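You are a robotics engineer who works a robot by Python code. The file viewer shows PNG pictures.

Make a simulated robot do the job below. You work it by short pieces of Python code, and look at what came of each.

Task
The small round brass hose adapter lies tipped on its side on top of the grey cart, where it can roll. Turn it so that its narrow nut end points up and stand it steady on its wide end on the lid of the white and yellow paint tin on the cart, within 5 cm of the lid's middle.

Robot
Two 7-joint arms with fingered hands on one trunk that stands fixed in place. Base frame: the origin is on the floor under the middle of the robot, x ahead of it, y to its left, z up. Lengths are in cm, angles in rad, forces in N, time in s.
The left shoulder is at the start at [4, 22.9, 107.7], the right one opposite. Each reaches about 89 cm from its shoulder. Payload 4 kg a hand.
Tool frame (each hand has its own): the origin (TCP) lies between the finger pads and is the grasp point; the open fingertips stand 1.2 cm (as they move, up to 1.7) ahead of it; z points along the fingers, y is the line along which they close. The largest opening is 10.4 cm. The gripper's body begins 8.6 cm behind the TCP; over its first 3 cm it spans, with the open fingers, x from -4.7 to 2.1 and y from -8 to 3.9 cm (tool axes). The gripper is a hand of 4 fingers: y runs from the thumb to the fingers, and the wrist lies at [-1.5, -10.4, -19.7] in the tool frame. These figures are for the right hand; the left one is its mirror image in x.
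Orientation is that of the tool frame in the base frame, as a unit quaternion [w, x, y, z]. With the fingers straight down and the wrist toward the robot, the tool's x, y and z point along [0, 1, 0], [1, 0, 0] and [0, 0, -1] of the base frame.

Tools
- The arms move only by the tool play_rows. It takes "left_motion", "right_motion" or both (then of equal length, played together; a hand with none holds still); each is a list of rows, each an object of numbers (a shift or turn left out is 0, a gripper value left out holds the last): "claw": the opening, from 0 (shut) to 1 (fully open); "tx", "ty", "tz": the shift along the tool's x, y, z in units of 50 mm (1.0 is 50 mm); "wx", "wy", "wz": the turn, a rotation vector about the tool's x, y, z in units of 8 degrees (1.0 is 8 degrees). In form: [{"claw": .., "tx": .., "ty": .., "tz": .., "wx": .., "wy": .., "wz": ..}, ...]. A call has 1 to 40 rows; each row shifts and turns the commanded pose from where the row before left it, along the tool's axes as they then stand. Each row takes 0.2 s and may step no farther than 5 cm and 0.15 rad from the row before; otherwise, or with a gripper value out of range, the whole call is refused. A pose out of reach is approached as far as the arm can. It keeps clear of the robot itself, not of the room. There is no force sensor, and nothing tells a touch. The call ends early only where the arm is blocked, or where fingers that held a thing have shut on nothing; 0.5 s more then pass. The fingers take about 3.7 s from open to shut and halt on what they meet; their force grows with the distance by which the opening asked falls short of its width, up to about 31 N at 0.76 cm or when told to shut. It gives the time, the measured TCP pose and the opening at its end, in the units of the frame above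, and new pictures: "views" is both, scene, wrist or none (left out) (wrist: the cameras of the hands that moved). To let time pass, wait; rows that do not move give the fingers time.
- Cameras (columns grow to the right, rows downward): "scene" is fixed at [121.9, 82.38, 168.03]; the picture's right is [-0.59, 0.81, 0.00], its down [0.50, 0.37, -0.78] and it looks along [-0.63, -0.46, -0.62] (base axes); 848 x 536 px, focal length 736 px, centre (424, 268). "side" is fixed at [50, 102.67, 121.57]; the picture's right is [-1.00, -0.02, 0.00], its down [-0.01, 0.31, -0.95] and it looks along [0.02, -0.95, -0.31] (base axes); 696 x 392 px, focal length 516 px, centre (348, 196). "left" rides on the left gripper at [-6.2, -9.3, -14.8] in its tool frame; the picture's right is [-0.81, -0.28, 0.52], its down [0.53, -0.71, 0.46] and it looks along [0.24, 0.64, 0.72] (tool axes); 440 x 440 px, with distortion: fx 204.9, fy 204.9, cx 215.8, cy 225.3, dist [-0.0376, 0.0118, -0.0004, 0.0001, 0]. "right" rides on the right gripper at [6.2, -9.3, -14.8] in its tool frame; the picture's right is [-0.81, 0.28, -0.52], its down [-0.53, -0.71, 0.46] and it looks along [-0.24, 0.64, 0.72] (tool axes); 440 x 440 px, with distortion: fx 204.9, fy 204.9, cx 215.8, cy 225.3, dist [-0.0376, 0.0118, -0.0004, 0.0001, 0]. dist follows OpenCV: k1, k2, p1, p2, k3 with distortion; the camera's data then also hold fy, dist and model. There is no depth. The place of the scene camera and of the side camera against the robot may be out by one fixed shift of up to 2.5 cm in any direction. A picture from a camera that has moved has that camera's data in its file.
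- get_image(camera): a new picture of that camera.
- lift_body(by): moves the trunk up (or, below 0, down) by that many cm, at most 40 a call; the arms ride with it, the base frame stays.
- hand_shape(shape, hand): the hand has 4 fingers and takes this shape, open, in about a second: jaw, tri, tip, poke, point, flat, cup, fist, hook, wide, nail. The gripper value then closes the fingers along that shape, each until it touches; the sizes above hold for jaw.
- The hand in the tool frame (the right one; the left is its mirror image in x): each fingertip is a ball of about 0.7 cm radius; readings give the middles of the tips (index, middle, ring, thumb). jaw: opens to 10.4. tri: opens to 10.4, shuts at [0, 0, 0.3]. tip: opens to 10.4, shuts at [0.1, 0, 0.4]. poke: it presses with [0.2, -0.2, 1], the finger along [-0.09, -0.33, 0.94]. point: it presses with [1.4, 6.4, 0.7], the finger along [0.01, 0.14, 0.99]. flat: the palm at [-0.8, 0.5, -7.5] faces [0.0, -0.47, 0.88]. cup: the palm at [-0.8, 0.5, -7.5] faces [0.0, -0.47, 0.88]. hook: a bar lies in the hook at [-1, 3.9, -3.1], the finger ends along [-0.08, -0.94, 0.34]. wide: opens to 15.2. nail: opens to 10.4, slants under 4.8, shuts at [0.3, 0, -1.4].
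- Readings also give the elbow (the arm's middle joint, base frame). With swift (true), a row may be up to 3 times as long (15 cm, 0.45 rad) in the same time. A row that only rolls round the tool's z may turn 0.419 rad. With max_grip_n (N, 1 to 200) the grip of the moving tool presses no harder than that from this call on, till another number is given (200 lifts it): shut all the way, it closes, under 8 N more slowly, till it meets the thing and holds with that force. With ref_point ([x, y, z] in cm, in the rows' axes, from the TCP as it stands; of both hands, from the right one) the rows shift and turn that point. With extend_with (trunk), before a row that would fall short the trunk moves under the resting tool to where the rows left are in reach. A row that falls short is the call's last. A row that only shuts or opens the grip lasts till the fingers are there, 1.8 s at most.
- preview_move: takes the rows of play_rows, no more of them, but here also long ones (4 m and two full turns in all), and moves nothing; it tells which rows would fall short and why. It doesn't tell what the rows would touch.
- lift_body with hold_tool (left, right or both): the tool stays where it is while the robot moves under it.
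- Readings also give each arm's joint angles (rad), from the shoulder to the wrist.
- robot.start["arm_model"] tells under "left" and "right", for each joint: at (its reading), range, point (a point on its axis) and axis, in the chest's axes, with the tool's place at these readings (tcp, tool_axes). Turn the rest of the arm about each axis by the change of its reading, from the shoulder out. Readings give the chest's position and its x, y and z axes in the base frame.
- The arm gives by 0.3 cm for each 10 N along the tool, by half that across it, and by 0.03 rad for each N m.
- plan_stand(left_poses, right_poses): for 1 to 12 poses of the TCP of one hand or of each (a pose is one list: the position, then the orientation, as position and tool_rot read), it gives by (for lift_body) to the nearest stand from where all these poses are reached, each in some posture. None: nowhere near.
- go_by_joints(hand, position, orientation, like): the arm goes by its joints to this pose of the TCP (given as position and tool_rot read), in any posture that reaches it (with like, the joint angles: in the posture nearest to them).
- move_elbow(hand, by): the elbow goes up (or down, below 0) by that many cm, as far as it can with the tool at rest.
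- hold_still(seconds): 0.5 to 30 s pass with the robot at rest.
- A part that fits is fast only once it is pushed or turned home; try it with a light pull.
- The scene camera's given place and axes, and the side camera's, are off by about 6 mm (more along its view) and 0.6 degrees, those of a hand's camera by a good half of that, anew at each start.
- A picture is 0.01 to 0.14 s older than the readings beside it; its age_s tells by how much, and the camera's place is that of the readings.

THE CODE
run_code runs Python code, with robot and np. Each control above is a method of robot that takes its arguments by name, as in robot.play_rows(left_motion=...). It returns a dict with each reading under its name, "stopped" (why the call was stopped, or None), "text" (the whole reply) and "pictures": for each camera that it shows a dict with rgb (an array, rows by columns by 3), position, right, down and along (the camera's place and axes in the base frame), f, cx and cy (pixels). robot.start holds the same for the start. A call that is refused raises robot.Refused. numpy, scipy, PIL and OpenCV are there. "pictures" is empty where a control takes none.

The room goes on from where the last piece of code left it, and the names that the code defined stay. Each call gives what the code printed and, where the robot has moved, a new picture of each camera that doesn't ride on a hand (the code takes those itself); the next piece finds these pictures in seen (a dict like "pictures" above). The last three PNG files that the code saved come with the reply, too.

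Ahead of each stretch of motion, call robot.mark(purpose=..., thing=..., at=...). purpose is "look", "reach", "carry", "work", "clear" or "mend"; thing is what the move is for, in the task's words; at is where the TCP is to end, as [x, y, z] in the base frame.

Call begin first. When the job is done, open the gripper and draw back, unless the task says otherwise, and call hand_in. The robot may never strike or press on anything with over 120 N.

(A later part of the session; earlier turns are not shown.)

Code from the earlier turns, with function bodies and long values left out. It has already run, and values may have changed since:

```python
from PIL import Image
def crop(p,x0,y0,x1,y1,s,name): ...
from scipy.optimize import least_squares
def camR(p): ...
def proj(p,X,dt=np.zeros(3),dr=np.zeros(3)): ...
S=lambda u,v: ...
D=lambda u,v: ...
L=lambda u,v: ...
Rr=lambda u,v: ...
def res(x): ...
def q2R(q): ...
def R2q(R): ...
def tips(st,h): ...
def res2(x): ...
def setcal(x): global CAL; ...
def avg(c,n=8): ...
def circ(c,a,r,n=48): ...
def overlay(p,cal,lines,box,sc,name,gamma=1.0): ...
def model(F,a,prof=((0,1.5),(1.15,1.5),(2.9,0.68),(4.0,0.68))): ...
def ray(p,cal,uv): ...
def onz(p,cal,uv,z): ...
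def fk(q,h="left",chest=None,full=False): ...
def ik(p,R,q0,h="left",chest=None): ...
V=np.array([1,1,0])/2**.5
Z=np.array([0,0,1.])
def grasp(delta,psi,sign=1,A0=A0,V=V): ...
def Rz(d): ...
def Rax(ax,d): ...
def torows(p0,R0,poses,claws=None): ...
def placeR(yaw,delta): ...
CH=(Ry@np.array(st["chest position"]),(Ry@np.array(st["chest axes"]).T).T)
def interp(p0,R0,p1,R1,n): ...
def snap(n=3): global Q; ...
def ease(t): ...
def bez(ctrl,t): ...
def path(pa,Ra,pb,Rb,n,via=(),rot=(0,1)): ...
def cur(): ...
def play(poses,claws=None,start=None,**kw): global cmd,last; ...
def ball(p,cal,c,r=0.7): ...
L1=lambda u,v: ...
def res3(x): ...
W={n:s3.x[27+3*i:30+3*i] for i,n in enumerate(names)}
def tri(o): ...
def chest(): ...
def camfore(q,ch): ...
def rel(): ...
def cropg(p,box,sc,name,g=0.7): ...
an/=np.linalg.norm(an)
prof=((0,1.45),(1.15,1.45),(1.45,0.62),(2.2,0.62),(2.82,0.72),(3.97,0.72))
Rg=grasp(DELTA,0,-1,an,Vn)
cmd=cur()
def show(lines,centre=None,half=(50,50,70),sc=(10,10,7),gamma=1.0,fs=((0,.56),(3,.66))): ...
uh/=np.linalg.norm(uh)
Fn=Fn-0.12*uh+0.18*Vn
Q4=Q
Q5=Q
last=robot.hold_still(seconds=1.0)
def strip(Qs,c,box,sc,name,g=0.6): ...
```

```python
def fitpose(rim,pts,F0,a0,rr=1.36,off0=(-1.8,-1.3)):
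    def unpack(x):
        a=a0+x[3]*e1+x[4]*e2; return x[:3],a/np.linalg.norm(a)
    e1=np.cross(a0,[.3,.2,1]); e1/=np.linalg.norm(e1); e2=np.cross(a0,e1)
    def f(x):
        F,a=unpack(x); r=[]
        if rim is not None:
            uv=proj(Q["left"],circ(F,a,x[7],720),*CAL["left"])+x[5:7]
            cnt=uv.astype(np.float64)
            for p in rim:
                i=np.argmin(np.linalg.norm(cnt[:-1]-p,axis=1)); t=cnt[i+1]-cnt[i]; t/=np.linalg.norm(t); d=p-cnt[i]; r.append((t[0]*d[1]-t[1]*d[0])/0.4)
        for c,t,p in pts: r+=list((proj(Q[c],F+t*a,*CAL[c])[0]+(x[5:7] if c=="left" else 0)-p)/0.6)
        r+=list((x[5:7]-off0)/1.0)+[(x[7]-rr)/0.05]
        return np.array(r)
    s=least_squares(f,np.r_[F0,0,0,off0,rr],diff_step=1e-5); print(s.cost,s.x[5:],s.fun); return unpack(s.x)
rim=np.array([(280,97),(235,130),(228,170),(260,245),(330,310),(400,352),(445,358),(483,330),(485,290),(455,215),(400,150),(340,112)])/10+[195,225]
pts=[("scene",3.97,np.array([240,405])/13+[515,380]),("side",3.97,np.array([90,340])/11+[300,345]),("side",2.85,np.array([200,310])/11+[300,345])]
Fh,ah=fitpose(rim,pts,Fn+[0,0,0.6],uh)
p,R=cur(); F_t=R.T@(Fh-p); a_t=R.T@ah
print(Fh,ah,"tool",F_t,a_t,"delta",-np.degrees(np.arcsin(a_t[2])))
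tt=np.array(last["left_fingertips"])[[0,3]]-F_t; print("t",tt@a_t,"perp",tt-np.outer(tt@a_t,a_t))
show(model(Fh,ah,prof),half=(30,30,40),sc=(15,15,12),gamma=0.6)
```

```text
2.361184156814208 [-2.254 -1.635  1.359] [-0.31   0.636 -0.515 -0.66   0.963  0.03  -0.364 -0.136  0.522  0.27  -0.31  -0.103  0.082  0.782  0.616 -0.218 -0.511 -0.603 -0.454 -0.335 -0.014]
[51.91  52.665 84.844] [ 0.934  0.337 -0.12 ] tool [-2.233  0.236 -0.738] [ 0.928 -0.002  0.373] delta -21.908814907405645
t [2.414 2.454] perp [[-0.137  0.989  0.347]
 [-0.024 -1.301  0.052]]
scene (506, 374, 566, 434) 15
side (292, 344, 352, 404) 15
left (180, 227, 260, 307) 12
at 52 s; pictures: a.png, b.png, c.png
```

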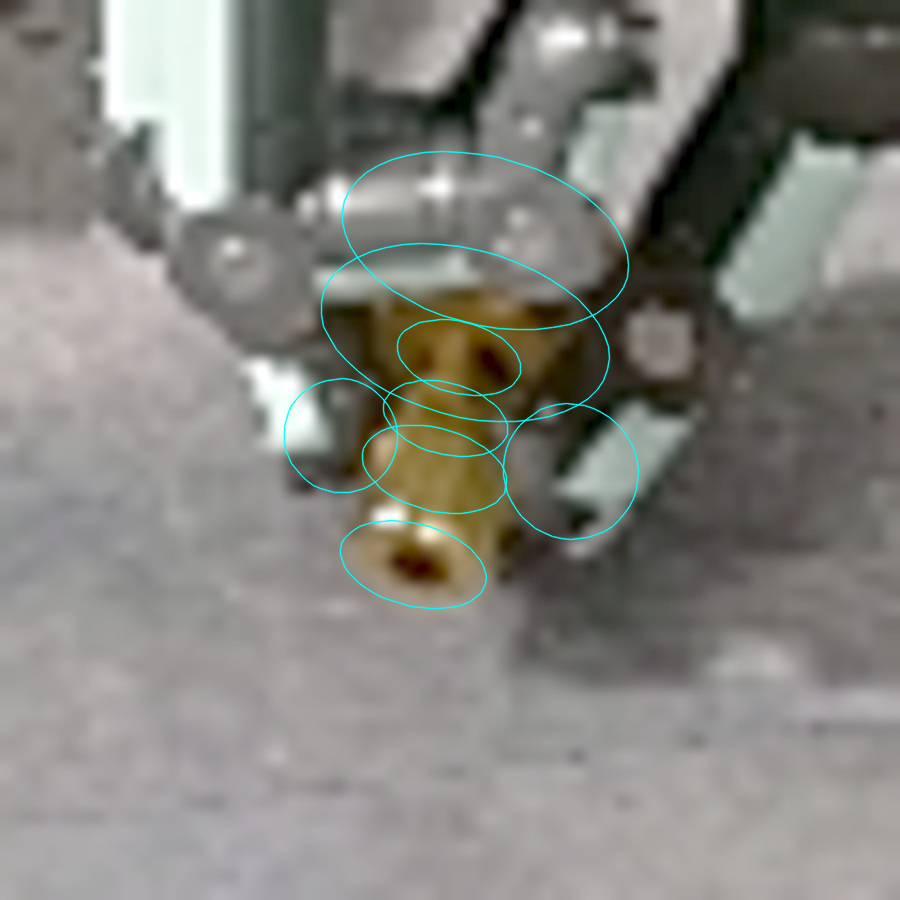

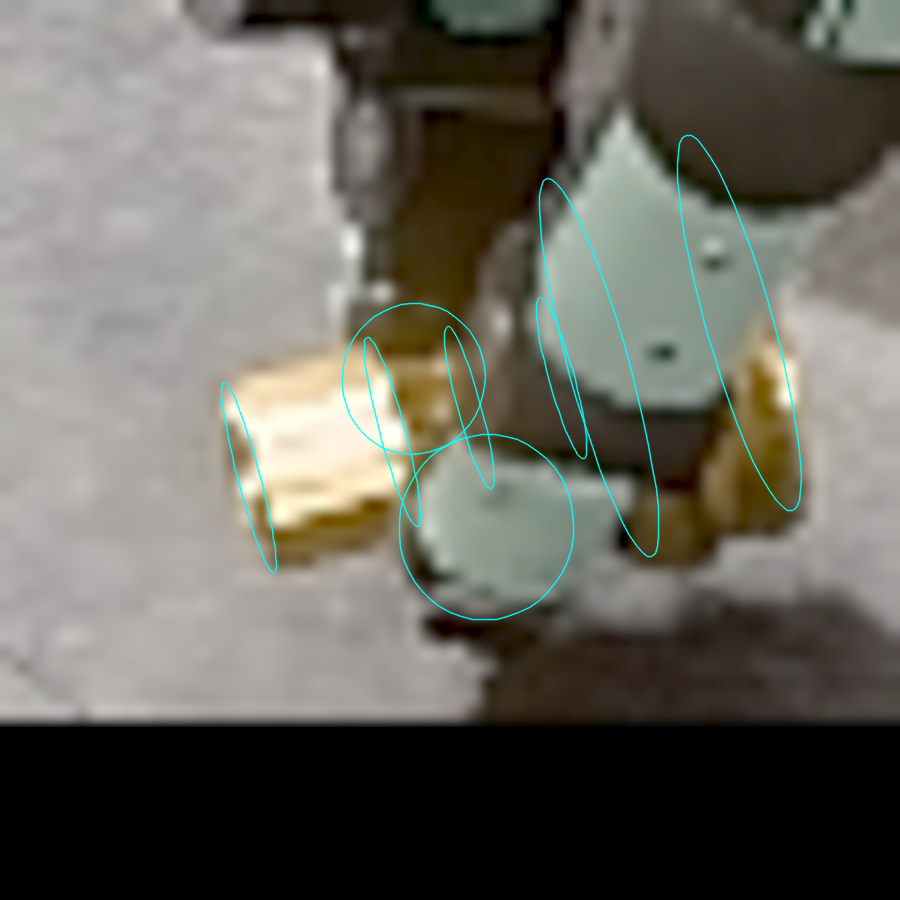

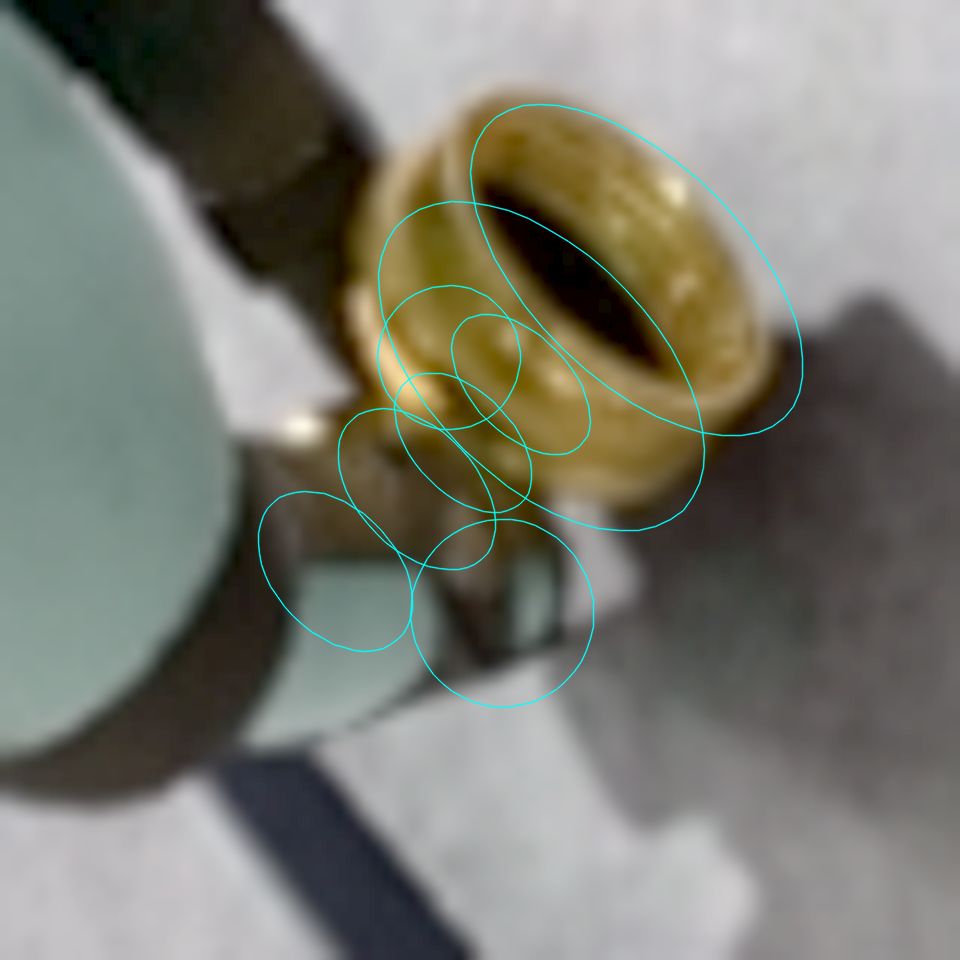

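```python
robot.mark(purpose="carry",thing="brass hose adapter",at=[56.4,33.9,96.5])
Q6=Q
last=robot.lift_body(by=16); print(last["text"])
snap(2)
strip([Q6,Q],"left",(195,225,255,290),10,"a.png")
```

```text
clock: 54.9
left_position: [54.08, 53.75, 100.53]
left_tool_rot: [-0.023, 0.977, 0.169, 0.128]
left_width: 0.52
left_shape: tip
left_fingertips: [[-0.13, 1.22, 0.51], [0.79, -0.41, -5.03], [2.5, -0.73, -5.91], [0.02, -1.07, 0.23]]
left_joint angles: [0.641, 1.171, -0.41, 1.222, 1.785, -1.354, -1.515]
left_elbow: [14.95, 54.1, 117.81]
right_position: [54.92, 5.05, 135.51]
right_tool_rot: [-0.001, 0.707, 0.707, -0.002]
right_width: 10.38
right_shape: jaw
right_fingertips: [[0.64, 5.83, 0.32], [-1.08, 5.92, 0.32], [-2.87, 5.86, -0.09], [-0.02, -5.96, 0.19]]
right_joint angles: [2.164, 0.154, -1.517, 1.395, -1.642, 1.604, -1.904]
right_elbow: [32.7, -25.32, 147.14]
trunk travel left (down, up): [-48.3, 2.4]
chest position: [1.85, 0.03, 127.79]
chest axes: [[0.9999, 0.0, -0.014], [0.0, 1.0, -0.0002], [0.014, 0.0002, 0.9999]]
at 55 s; pictures: scene, side, a.png
```

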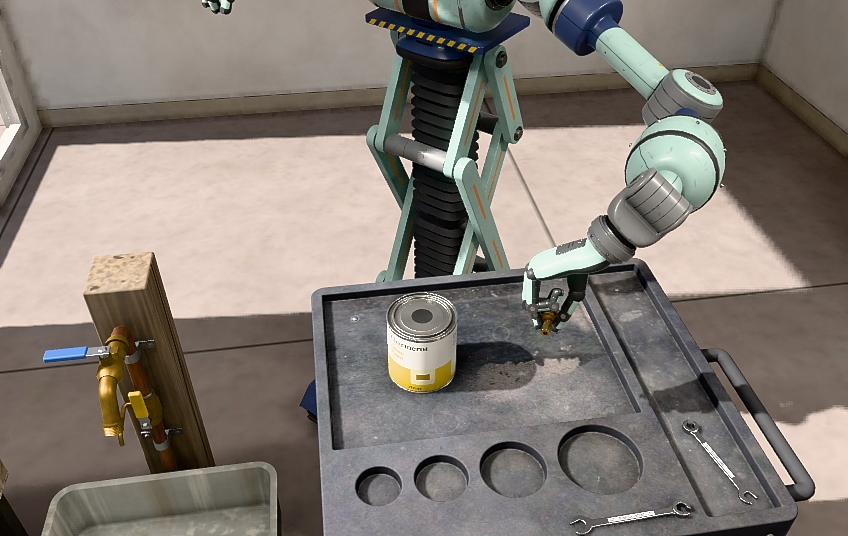

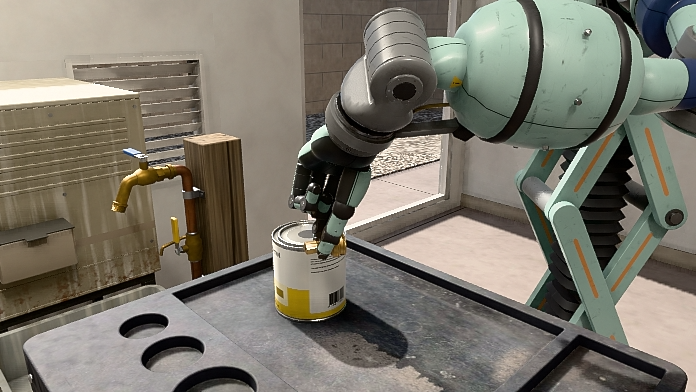

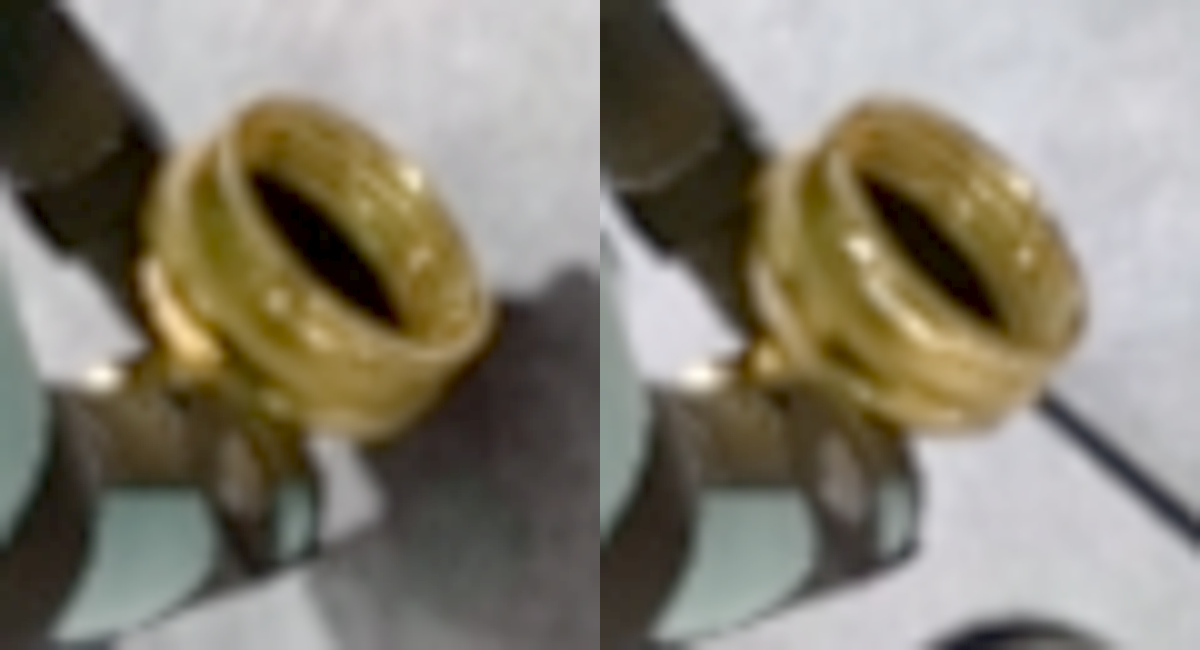

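```python
cmd=cur(); CH4=(CH[0]+[0.3,0,20],CH[1]); print(fk(last["left_joint angles"],chest=CH4)[0],cmd[0])
LID=W["lid"]
def placepose(az,deff,off,h):
    u=np.array([np.cos(np.radians(az)),np.sin(np.radians(az)),0]); v=np.cross(Z,u)
    R=grasp(deff,0,-1,Z,v); a=R@a_t; drop=1.42*np.sqrt(1-a[2]**2)
    return LID-off*u+[0,0,h+drop]-R@F_t,R
def check(ps,verbose=False):
    q=np.array(last["left_joint angles"]); out=[]
    for p,R in ps:
        qn,e=ik(p,R,q,chest=CH4); dq=np.abs(qn-q).max(); q=qn
        s_,r_,pts,cam,ax,_=camfore(q,CH4)
        out.append([e,dq,q[4],q[5],q[6],pts[3][2],min((pts[5]+ax*t)[2] for t in (11,18))-7,cam[2],np.linalg.norm((cam-LID)[:2]),(cam-W["B"])@V,r_])
    out=np.array(out)
    print(out if verbose else np.vstack([out.min(0),out.max(0),out[-1]])); print("elbow",pts[3],"wrist",pts[5],"cam",cam)
for az in (40,50,60):
    ph,Rp=placepose(az,-9,1.0,2.0); pf,_=placepose(az,-9,1.0,0)
    ps=path(*cmd,ph,Rp,26,via=[(cmd[0]+ph)/2+[0,0,1.5]])
    full=ps+path(ph,Rp,pf,Rp,4)
    print(az,ph,robot.preview_move(left_motion=torows(*cmd,full))["text"]); check(full)
p,R=cur()
lines=[np.array([p+R@[0,y,0.4],p+R@[0,y,-8]]) for y in (-3,)]
overlay(Q["side"],CAL["side"],model(p+R@F_t,R@a_t,prof[:1]),(280,140,390,270),8,"a.png",0.6)
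overlay(Q["scene"],CAL["scene"],[],(510,235,620,345),9,"b.png",0.7)
```

```text
[ 54.07   53.773 100.62 ] [ 54.08  53.75 100.53]
40 [56.473 34.531 98.741] every row is in reach
left fingertips at the last pose, as now bent (base frame): [[57.7, 33.9, 97.0], [52.4, 31.5, 97.0], [51.3, 31.0, 98.6], [56.0, 35.5, 97.1]]
[[  0.      0.005  -0.473  -1.349  -1.516  93.525  85.523  88.302  17.16    5.465   6.427]
 [  0.001   0.292   1.792  -0.025  -0.734 122.595 112.005 113.206  28.807  25.137   9.205]
 [  0.      0.01   -0.473  -0.025  -1.031  93.525  85.523  88.302  17.16    5.465   8.074]]
elbow [ 3.041 28.374 93.525] wrist [34.662 29.858 95.133] cam [40.041 32.882 88.302]
50 [56.52  34.425 98.741] every row is in reach
left fingertips at the last pose, as now bent (base frame): [[57.8, 34.0, 97.0], [53.0, 30.7, 97.0], [52.0, 30.0, 98.6], [55.9, 35.3, 97.1]]
[[  0.      0.006  -1.302  -1.349  -1.515  93.022  85.218  88.302  17.16    3.803   6.428]
 [  0.001   0.282   1.785  -0.146  -0.365 122.118 112.231 113.211  28.797  25.129   9.206]
 [  0.      0.03   -1.302  -0.146  -0.365  93.022  85.218  88.302  17.16    3.803   8.344]]
elbow [ 4.328 23.493 93.022] wrist [35.853 26.034 95.134] cam [40.625 29.949 88.302]
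60 [56.585 34.33  98.741] every row is in reach
left fingertips at the last pose, as now bent (base frame): [[57.9, 34.1, 97.0], [53.8, 30.1, 97.1], [52.9, 29.2, 98.6], [55.8, 35.1, 97.1]]
[[  0.      0.006  -1.27   -1.348  -1.514  96.003  87.043  88.302  17.16    2.598   6.428]
 [  0.      0.271   1.783  -0.636  -0.072 121.451 112.39  113.216  28.787  25.121   9.207]
 [  0.      0.011  -1.27   -0.894  -0.072  96.003  87.043  88.302  17.16    2.598   9.166]]
elbow [ 9.327 36.604 96.003] wrist [37.689 22.477 95.133] cam [41.709 27.161 88.302]
at 55 s; pictures: scene, side, a.png, b.png
```

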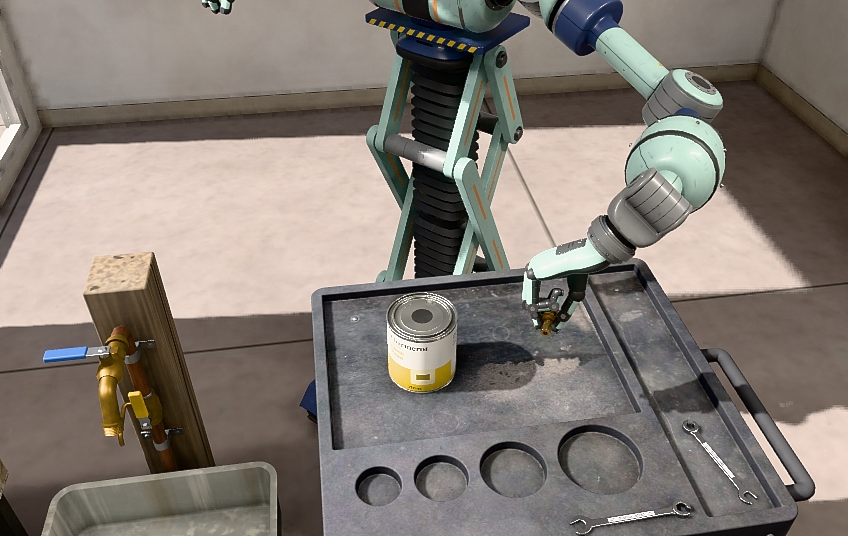

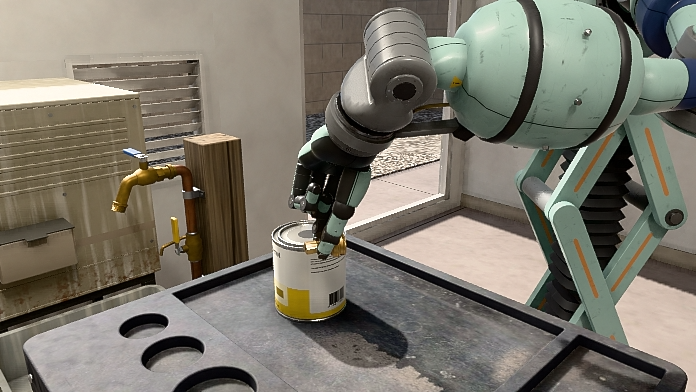

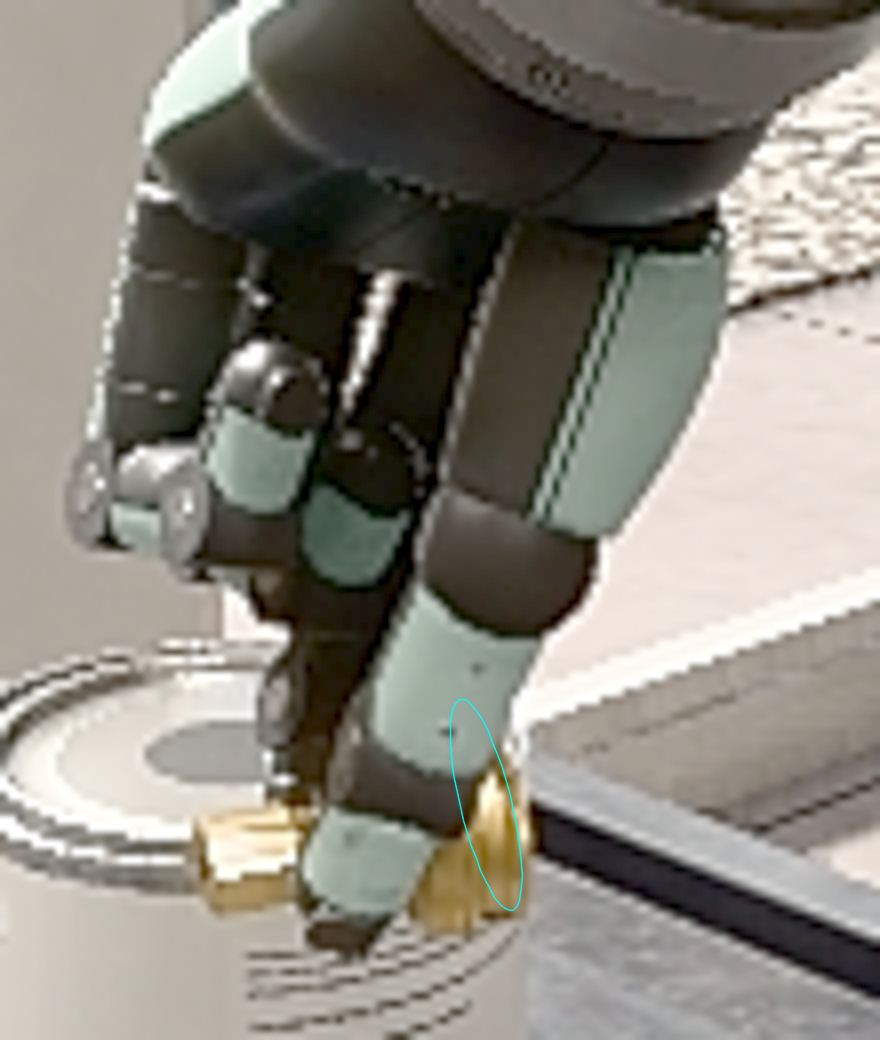

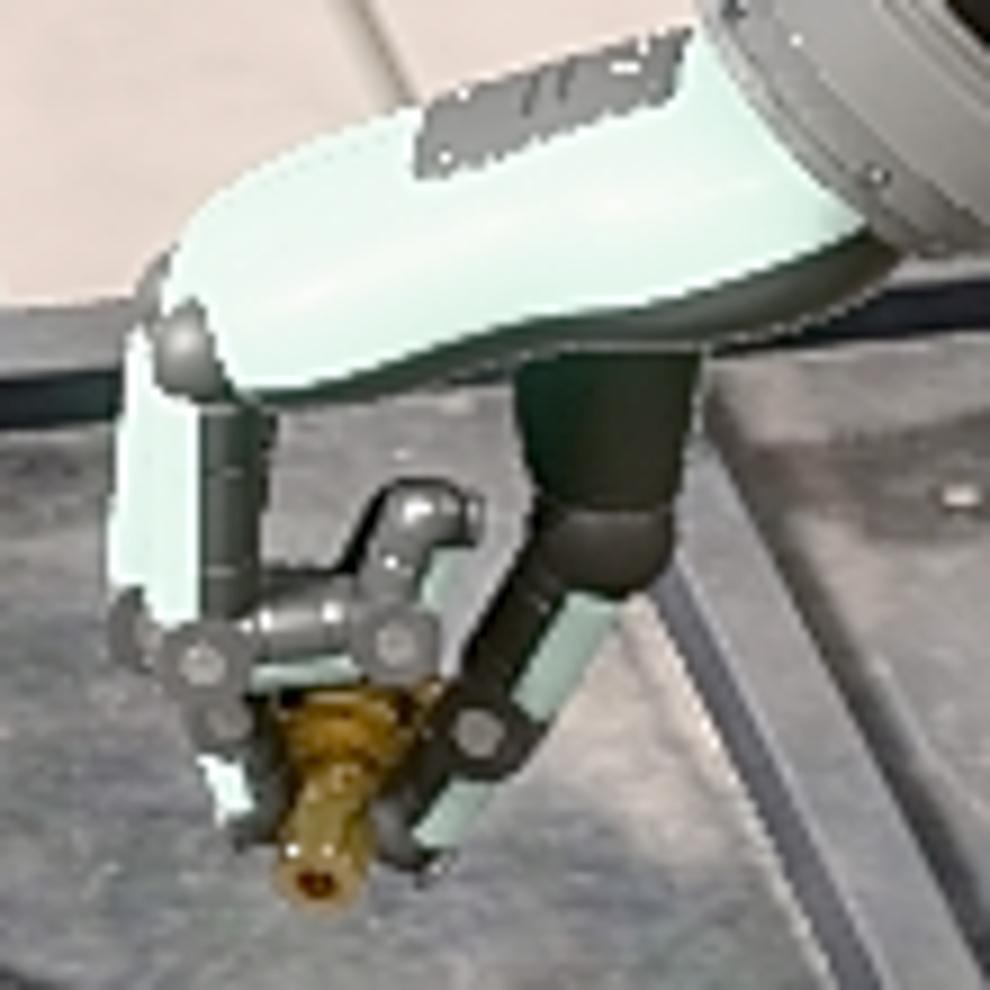

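```python
AZ=56
ph,Rp=placepose(AZ,-9,1.0,2.5)
ps=path(*cmd,ph,Rp,28,via=[(cmd[0]+ph)/2+[0,0,1.0]])
pv=robot.preview_move(left_motion=torows(*cmd,ps))["text"]; print(pv); assert pv.startswith("every row")
play(ps)
snap(2)
strip([Q6,Q],"left",(195,225,255,290),10,"c.png")
overlay(Q["side"],CAL["side"],[],(260,140,580,330),5,"a.png",0.7)
overlay(Q["scene"],CAL["scene"],[],(360,160,540,400),5,"b.png",0.8)
```

```text
every row is in reach
left fingertips at the last pose, as now bent (base frame): [[57.8, 34.0, 99.5], [53.4, 30.3, 99.6], [52.5, 29.5, 101.1], [55.8, 35.1, 99.6]]
stopped None t 61.2 pos [56.55 34.27 99.6 ] err [-0.007 -0.097  0.359] roterr [-0.263  0.133 -0.001] w 0.52
 tips [-0.13, 1.22, 0.51] [0.02, -1.07, 0.23] base [57.854 34.022 99.549] [55.788 35.054 99.654]
 q [0.002, 0.463, -0.372, 1.918, -1.171, -0.803, -0.178] elbow [7.0, 37.5, 96.64]
at 61 s; pictures: scene, side, c.png, a.png, b.png
```

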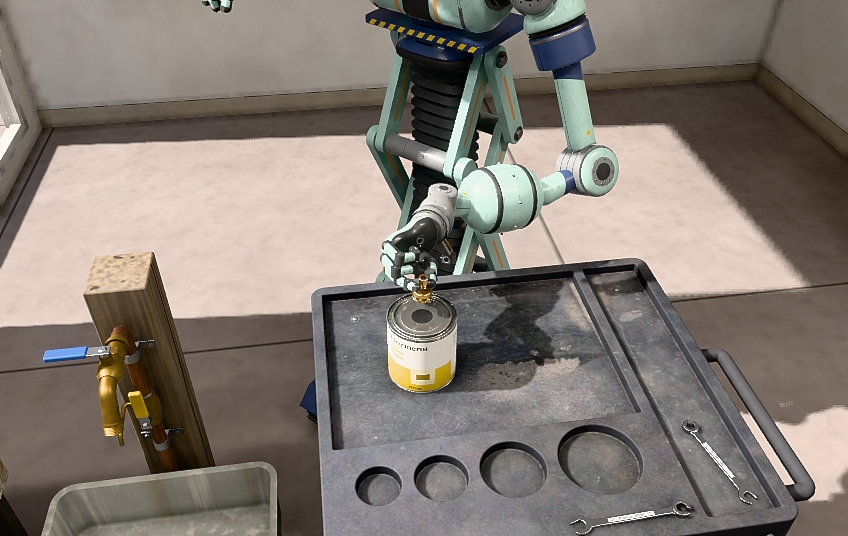

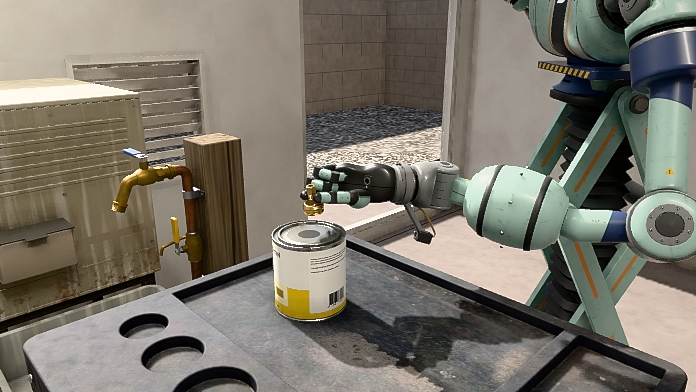

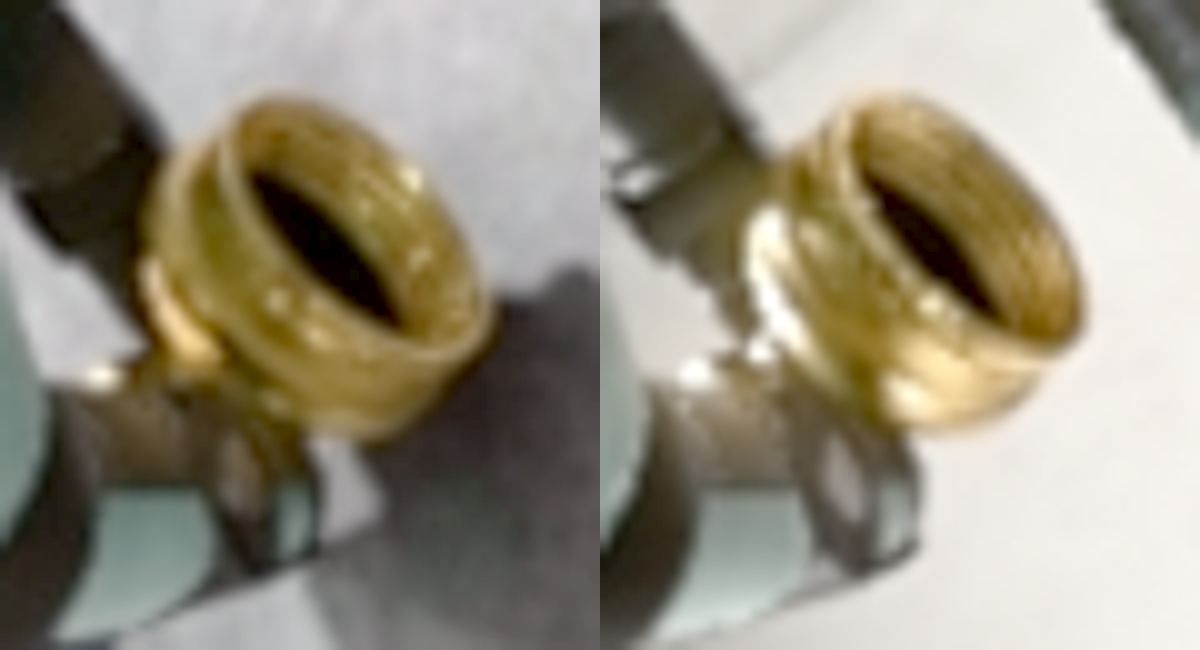

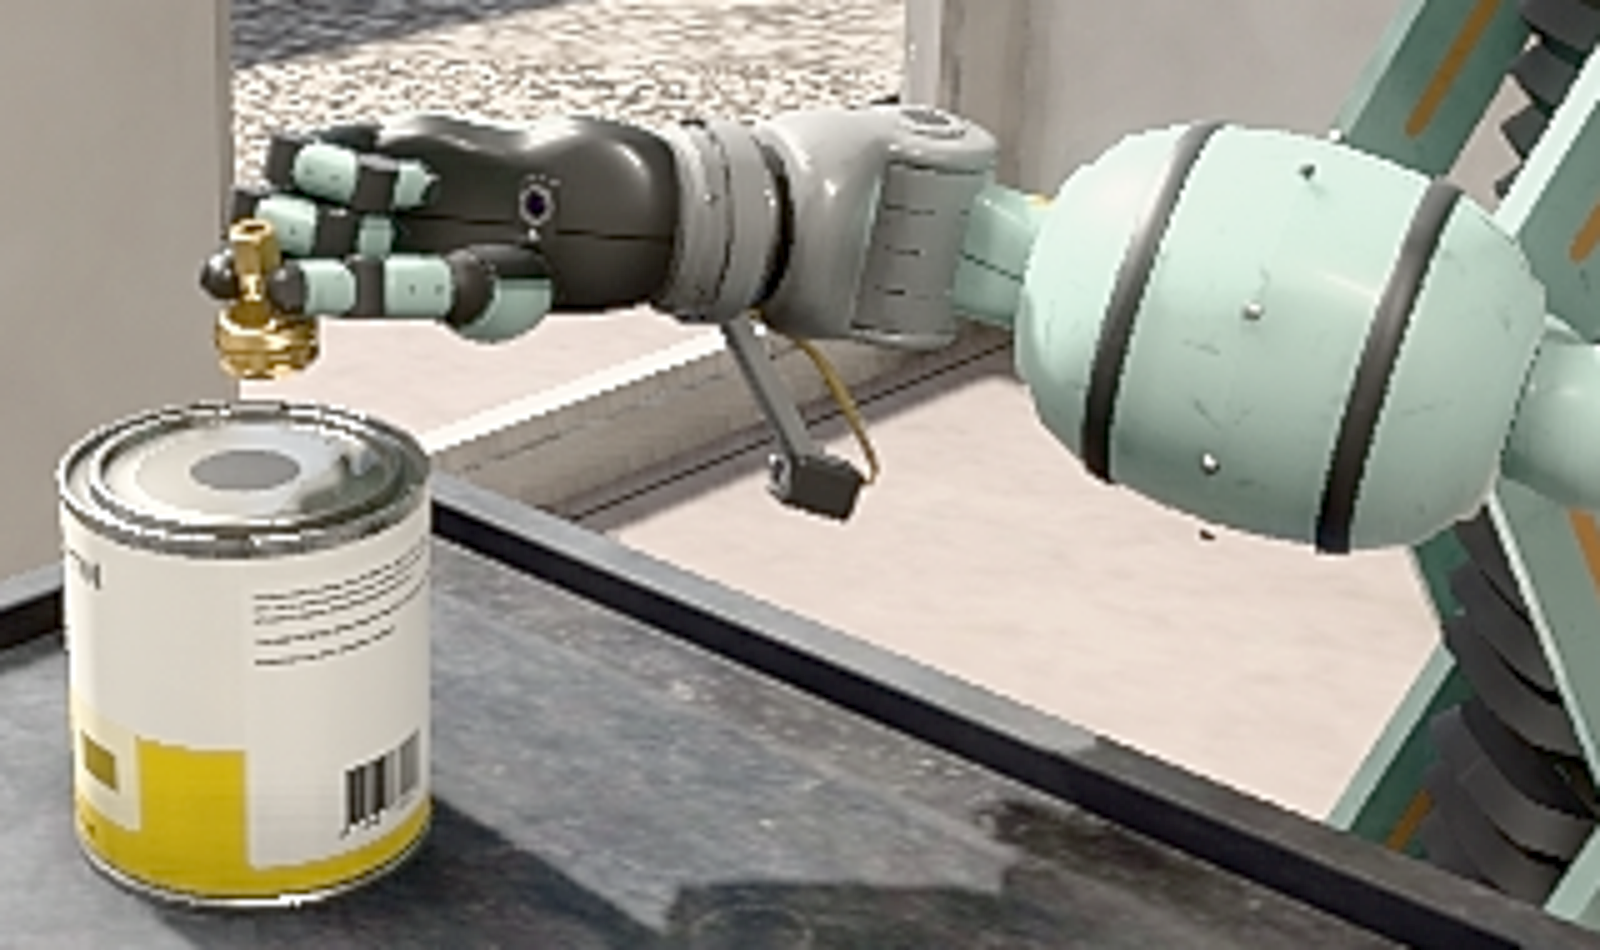

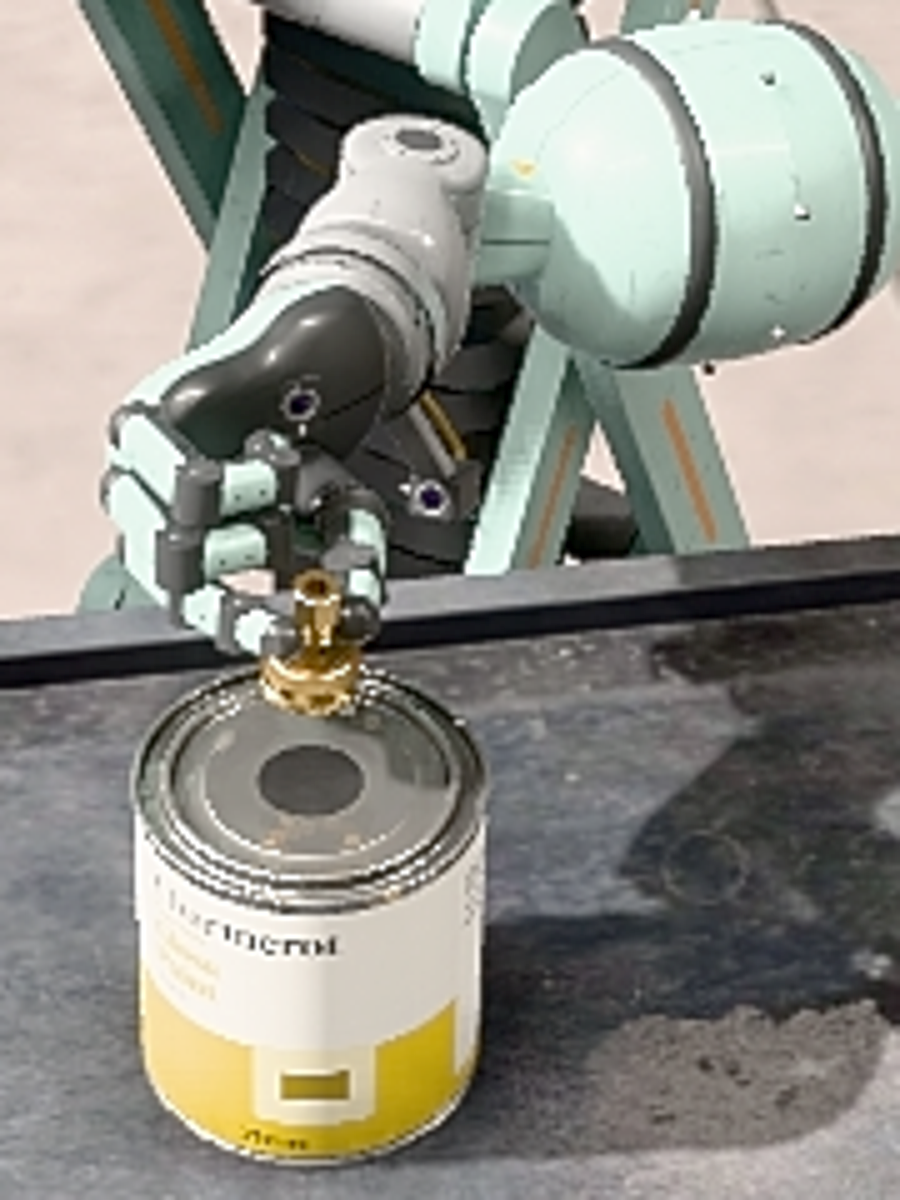

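```python
snap(4)
p,R=cur()
lid=[circ(LID,Z,r) for r in (1.55,3.1,5.3)]
overlay(Q["side"],CAL["side"],model(p+R@F_t,R@a_t,prof)+lid,(265,160,385,260),11,"a.png",0.7)
overlay(Q["scene"],CAL["scene"],model(p+R@F_t,R@a_t,prof)+lid,(375,235,465,345),11,"b.png",0.8)
overlay(Q["left"],CAL["left"],lid,(110,150,360,350),5,"c.png",0.9)
print(p+R@F_t,R@a_t)
```

```text
[56.528 33.812 97.282] [0.125 0.191 0.974]
at 61 s; pictures: a.png, b.png, c.png
```

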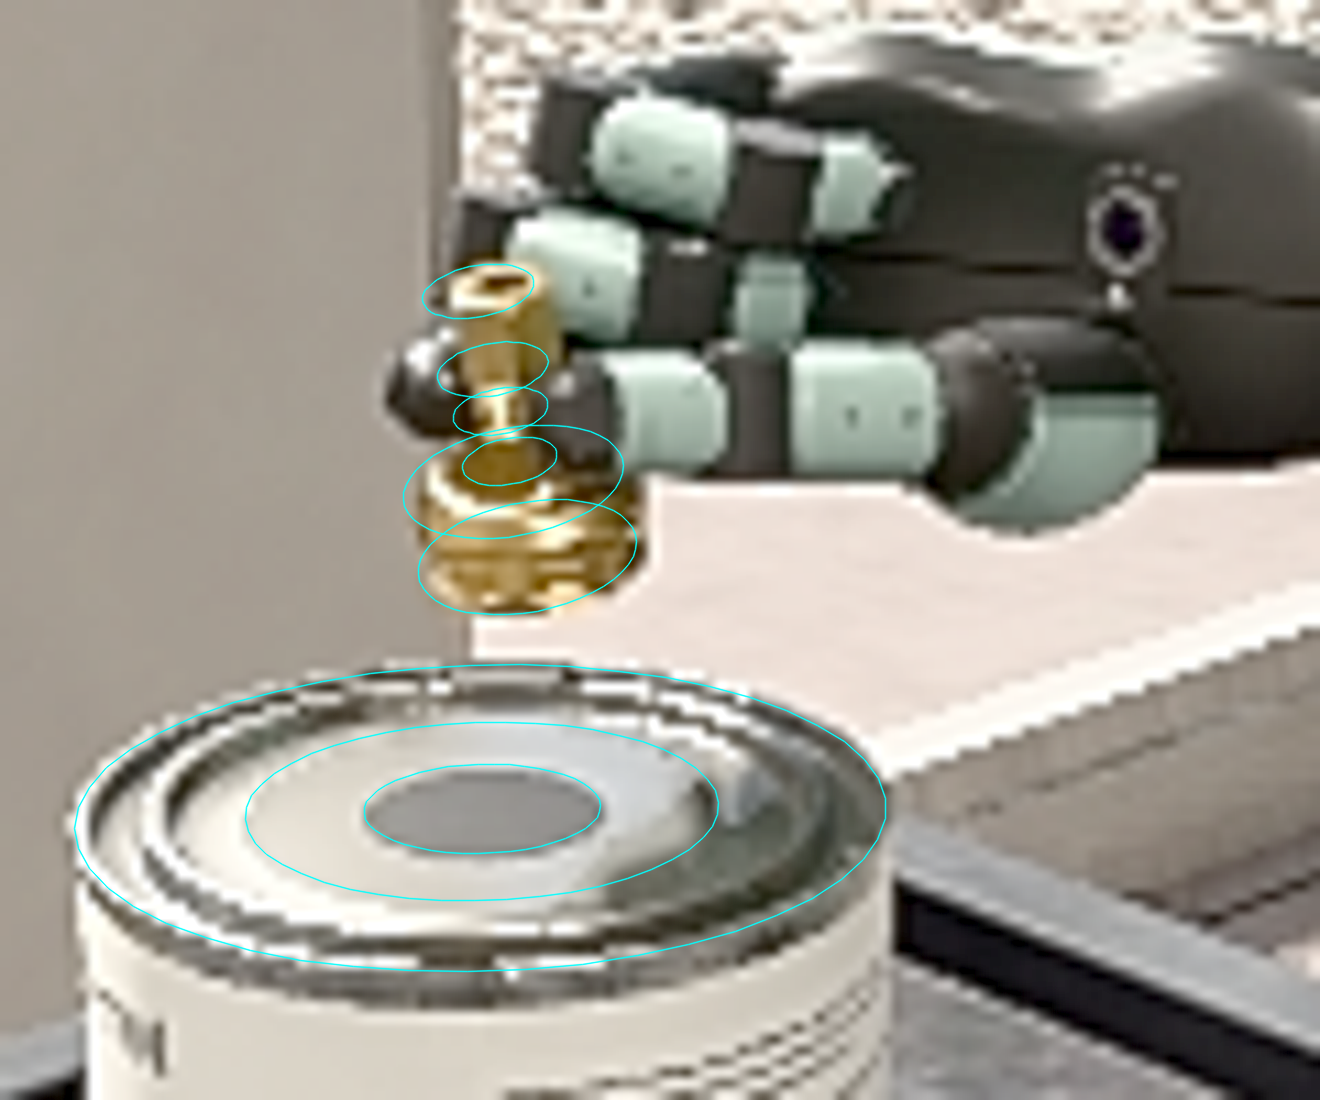

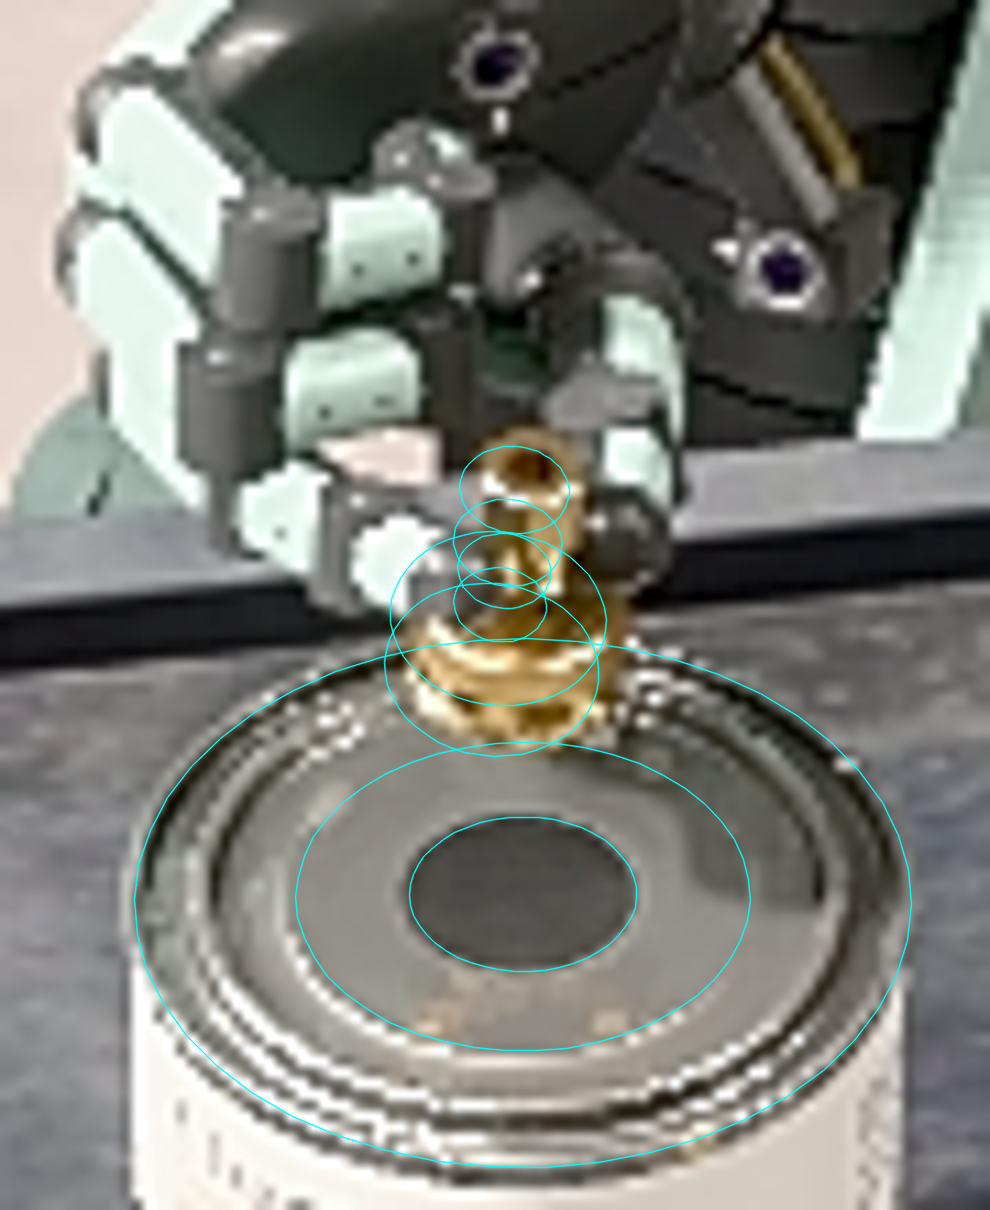

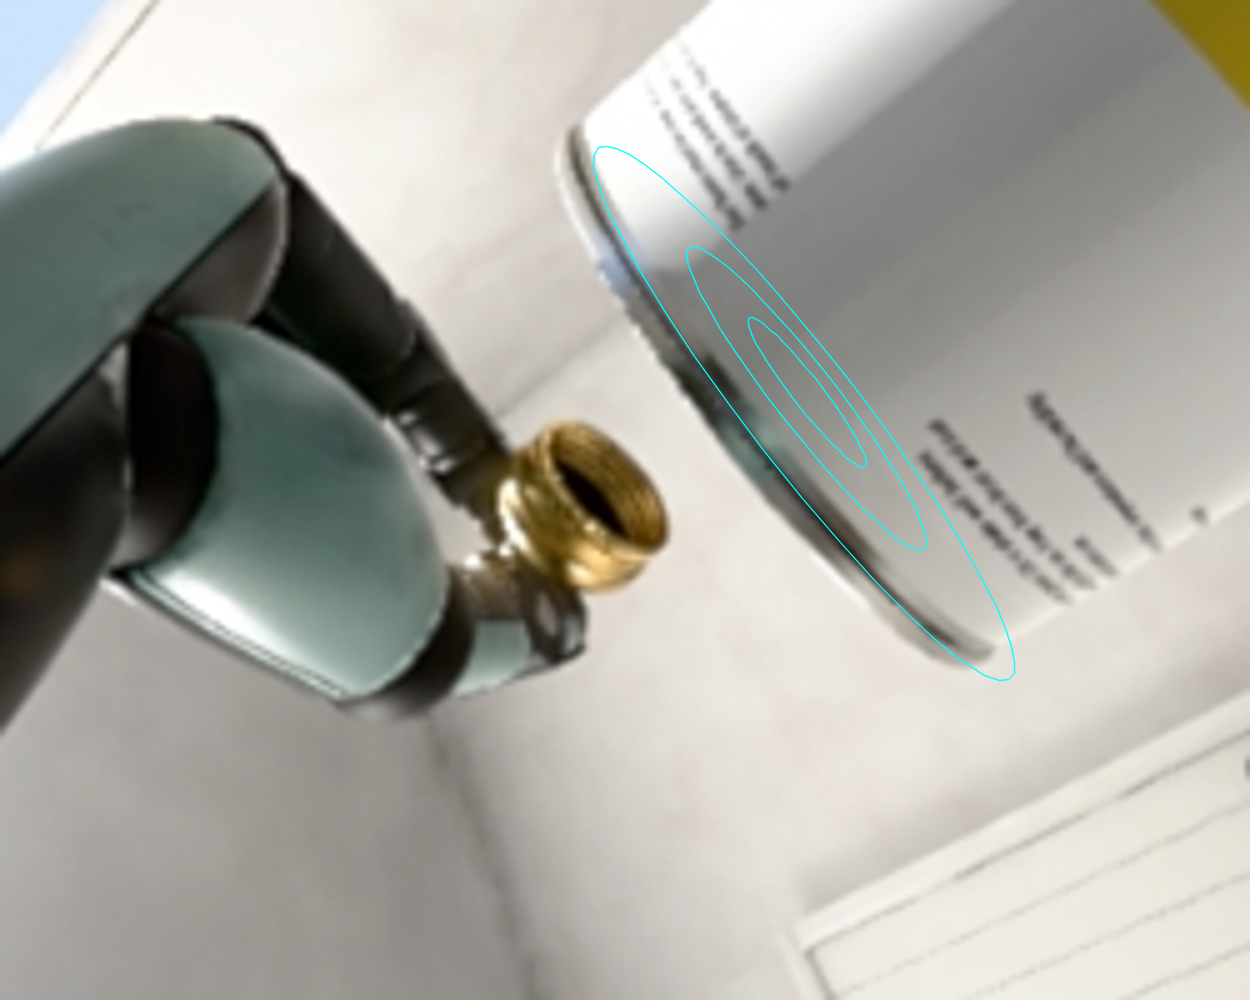

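```python
Sd=lambda u,v:(265+u/11,160+v/11); Sc=lambda u,v:(375+u/11,235+v/11); Lf=lambda u,v:(110+u/5+5,150+v/5+4)
T,e=tri(dict(side=Sd(500,286),scene=Sc(530,470))); print("top",T,e)
B_,e=tri(dict(side=Sd(533,556),scene=Sc(516,662),left=Lf(607,488))); print("face",B_,e)
aa=(T-B_); print(np.linalg.norm(aa)); aa/=np.linalg.norm(aa); print(aa,np.degrees(np.arccos(aa[2])),np.degrees(np.arctan2(aa[1],aa[0])))
PIP,e=tri(dict(scene=Sc(245,530),left=Lf(405,325))); print("pip bottom",PIP,e,np.linalg.norm((PIP-LID)[:2]),R.T@(PIP-p))
M,e=tri(dict(scene=Sc(625,300),side=Sd(960,425))); print("thumb mcp centre",M,e,np.linalg.norm((M-LID)[:2]),R.T@(M-p))
C_,e=tri(dict(scene=Sc(785,270),side=(260+778/5,140+478/5))); print("lens",C_,e,p+R@[-6.2,-9.3,-14.8])
o,d=ray(Q["side"],CAL["side"],(260+848/5,140+520/5)); print("camera corner",[o+d*(y-o[1])/d[1] for y in (26.5,27.5,28.5)])
```

```text
top [ 56.72   34.6   101.242] [ 0.119 -0.165 -0.023  0.208]
face [56.407 34.268 97.52 ] [-0.001 -0.509  0.721  0.136  0.006 -0.399]
3.749730353178611
[0.083 0.089 0.993] 6.981576328197742 46.78387893267125
pip bottom [57.096 30.013 98.343] [-0.294 -0.643  0.402 -0.014] 4.735678062193513 [-0.756  2.833 -3.377]
thumb mcp centre [50.741 31.806 98.667] [-0.216  1.593  0.899 -1.249] 7.006451935097532 [-0.119 -3.438 -5.371]
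lens [40.762 27.749 91.117] [-0.092  0.637  0.348 -0.485] [41.188 28.118 91.225]
camera corner [array([38.324, 26.5  , 89.081]), array([38.48 , 27.5  , 89.511]), array([38.636, 28.5  , 89.941])]
at 61 s; pictures: none, as the robot has not moved
```

```python
Fc=np.array([56.42,34.15,97.42])
_,Rn=placepose(48,-12.5,1.0,0)
dR=Rn@cmd[1].T
Ft=np.array([56.45,34.1,LID[2]+0.4])
pn=Ft+dR@(p-Fc)+(cmd[0]-p)
ps=path(*cmd,pn,Rn,9,rot=(0,0.85))
pv=robot.preview_move(left_motion=torows(*cmd,ps))["text"]; print(pv); assert pv.startswith("every row")
robot.mark(purpose="carry",thing="brass hose adapter",at=[float(v) for v in pn])
Q7=Q
play(ps)
snap(3)
overlay(Q["side"],CAL["side"],[circ(np.r_[Ft[:2],LID[2]],Z,1.43)],(265,180,465,290),8,"a.png",0.7)
overlay(Q["scene"],CAL["scene"],[circ(np.r_[Ft[:2],LID[2]],Z,1.43)],(375,255,465,345),11,"b.png",0.8)
overlay(Q["left"],CAL["left"],[],(140,170,300,320),7,"c.png",0.9)
```

```text
every row is in reach
left fingertips at the last pose, as now bent (base frame): [[57.8, 33.7, 96.7], [52.9, 30.6, 96.3], [51.8, 29.9, 97.8], [55.9, 35.1, 96.7]]
stopped None t 63.4 pos [56.43 34.   96.81] err [-0.083 -0.198  0.479] roterr [0.034 0.148 0.221] w 0.52
 tips [-0.13, 1.22, 0.51] [0.02, -1.07, 0.23] base [57.69  33.579 96.79 ] [55.779 34.877 96.882]
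 q [-0.04, 0.531, -0.396, 1.827, -1.408, -0.675, 0.115] elbow [5.45, 39.21, 97.32]
at 63 s; pictures: scene, side, a.png, b.png, c.png
```

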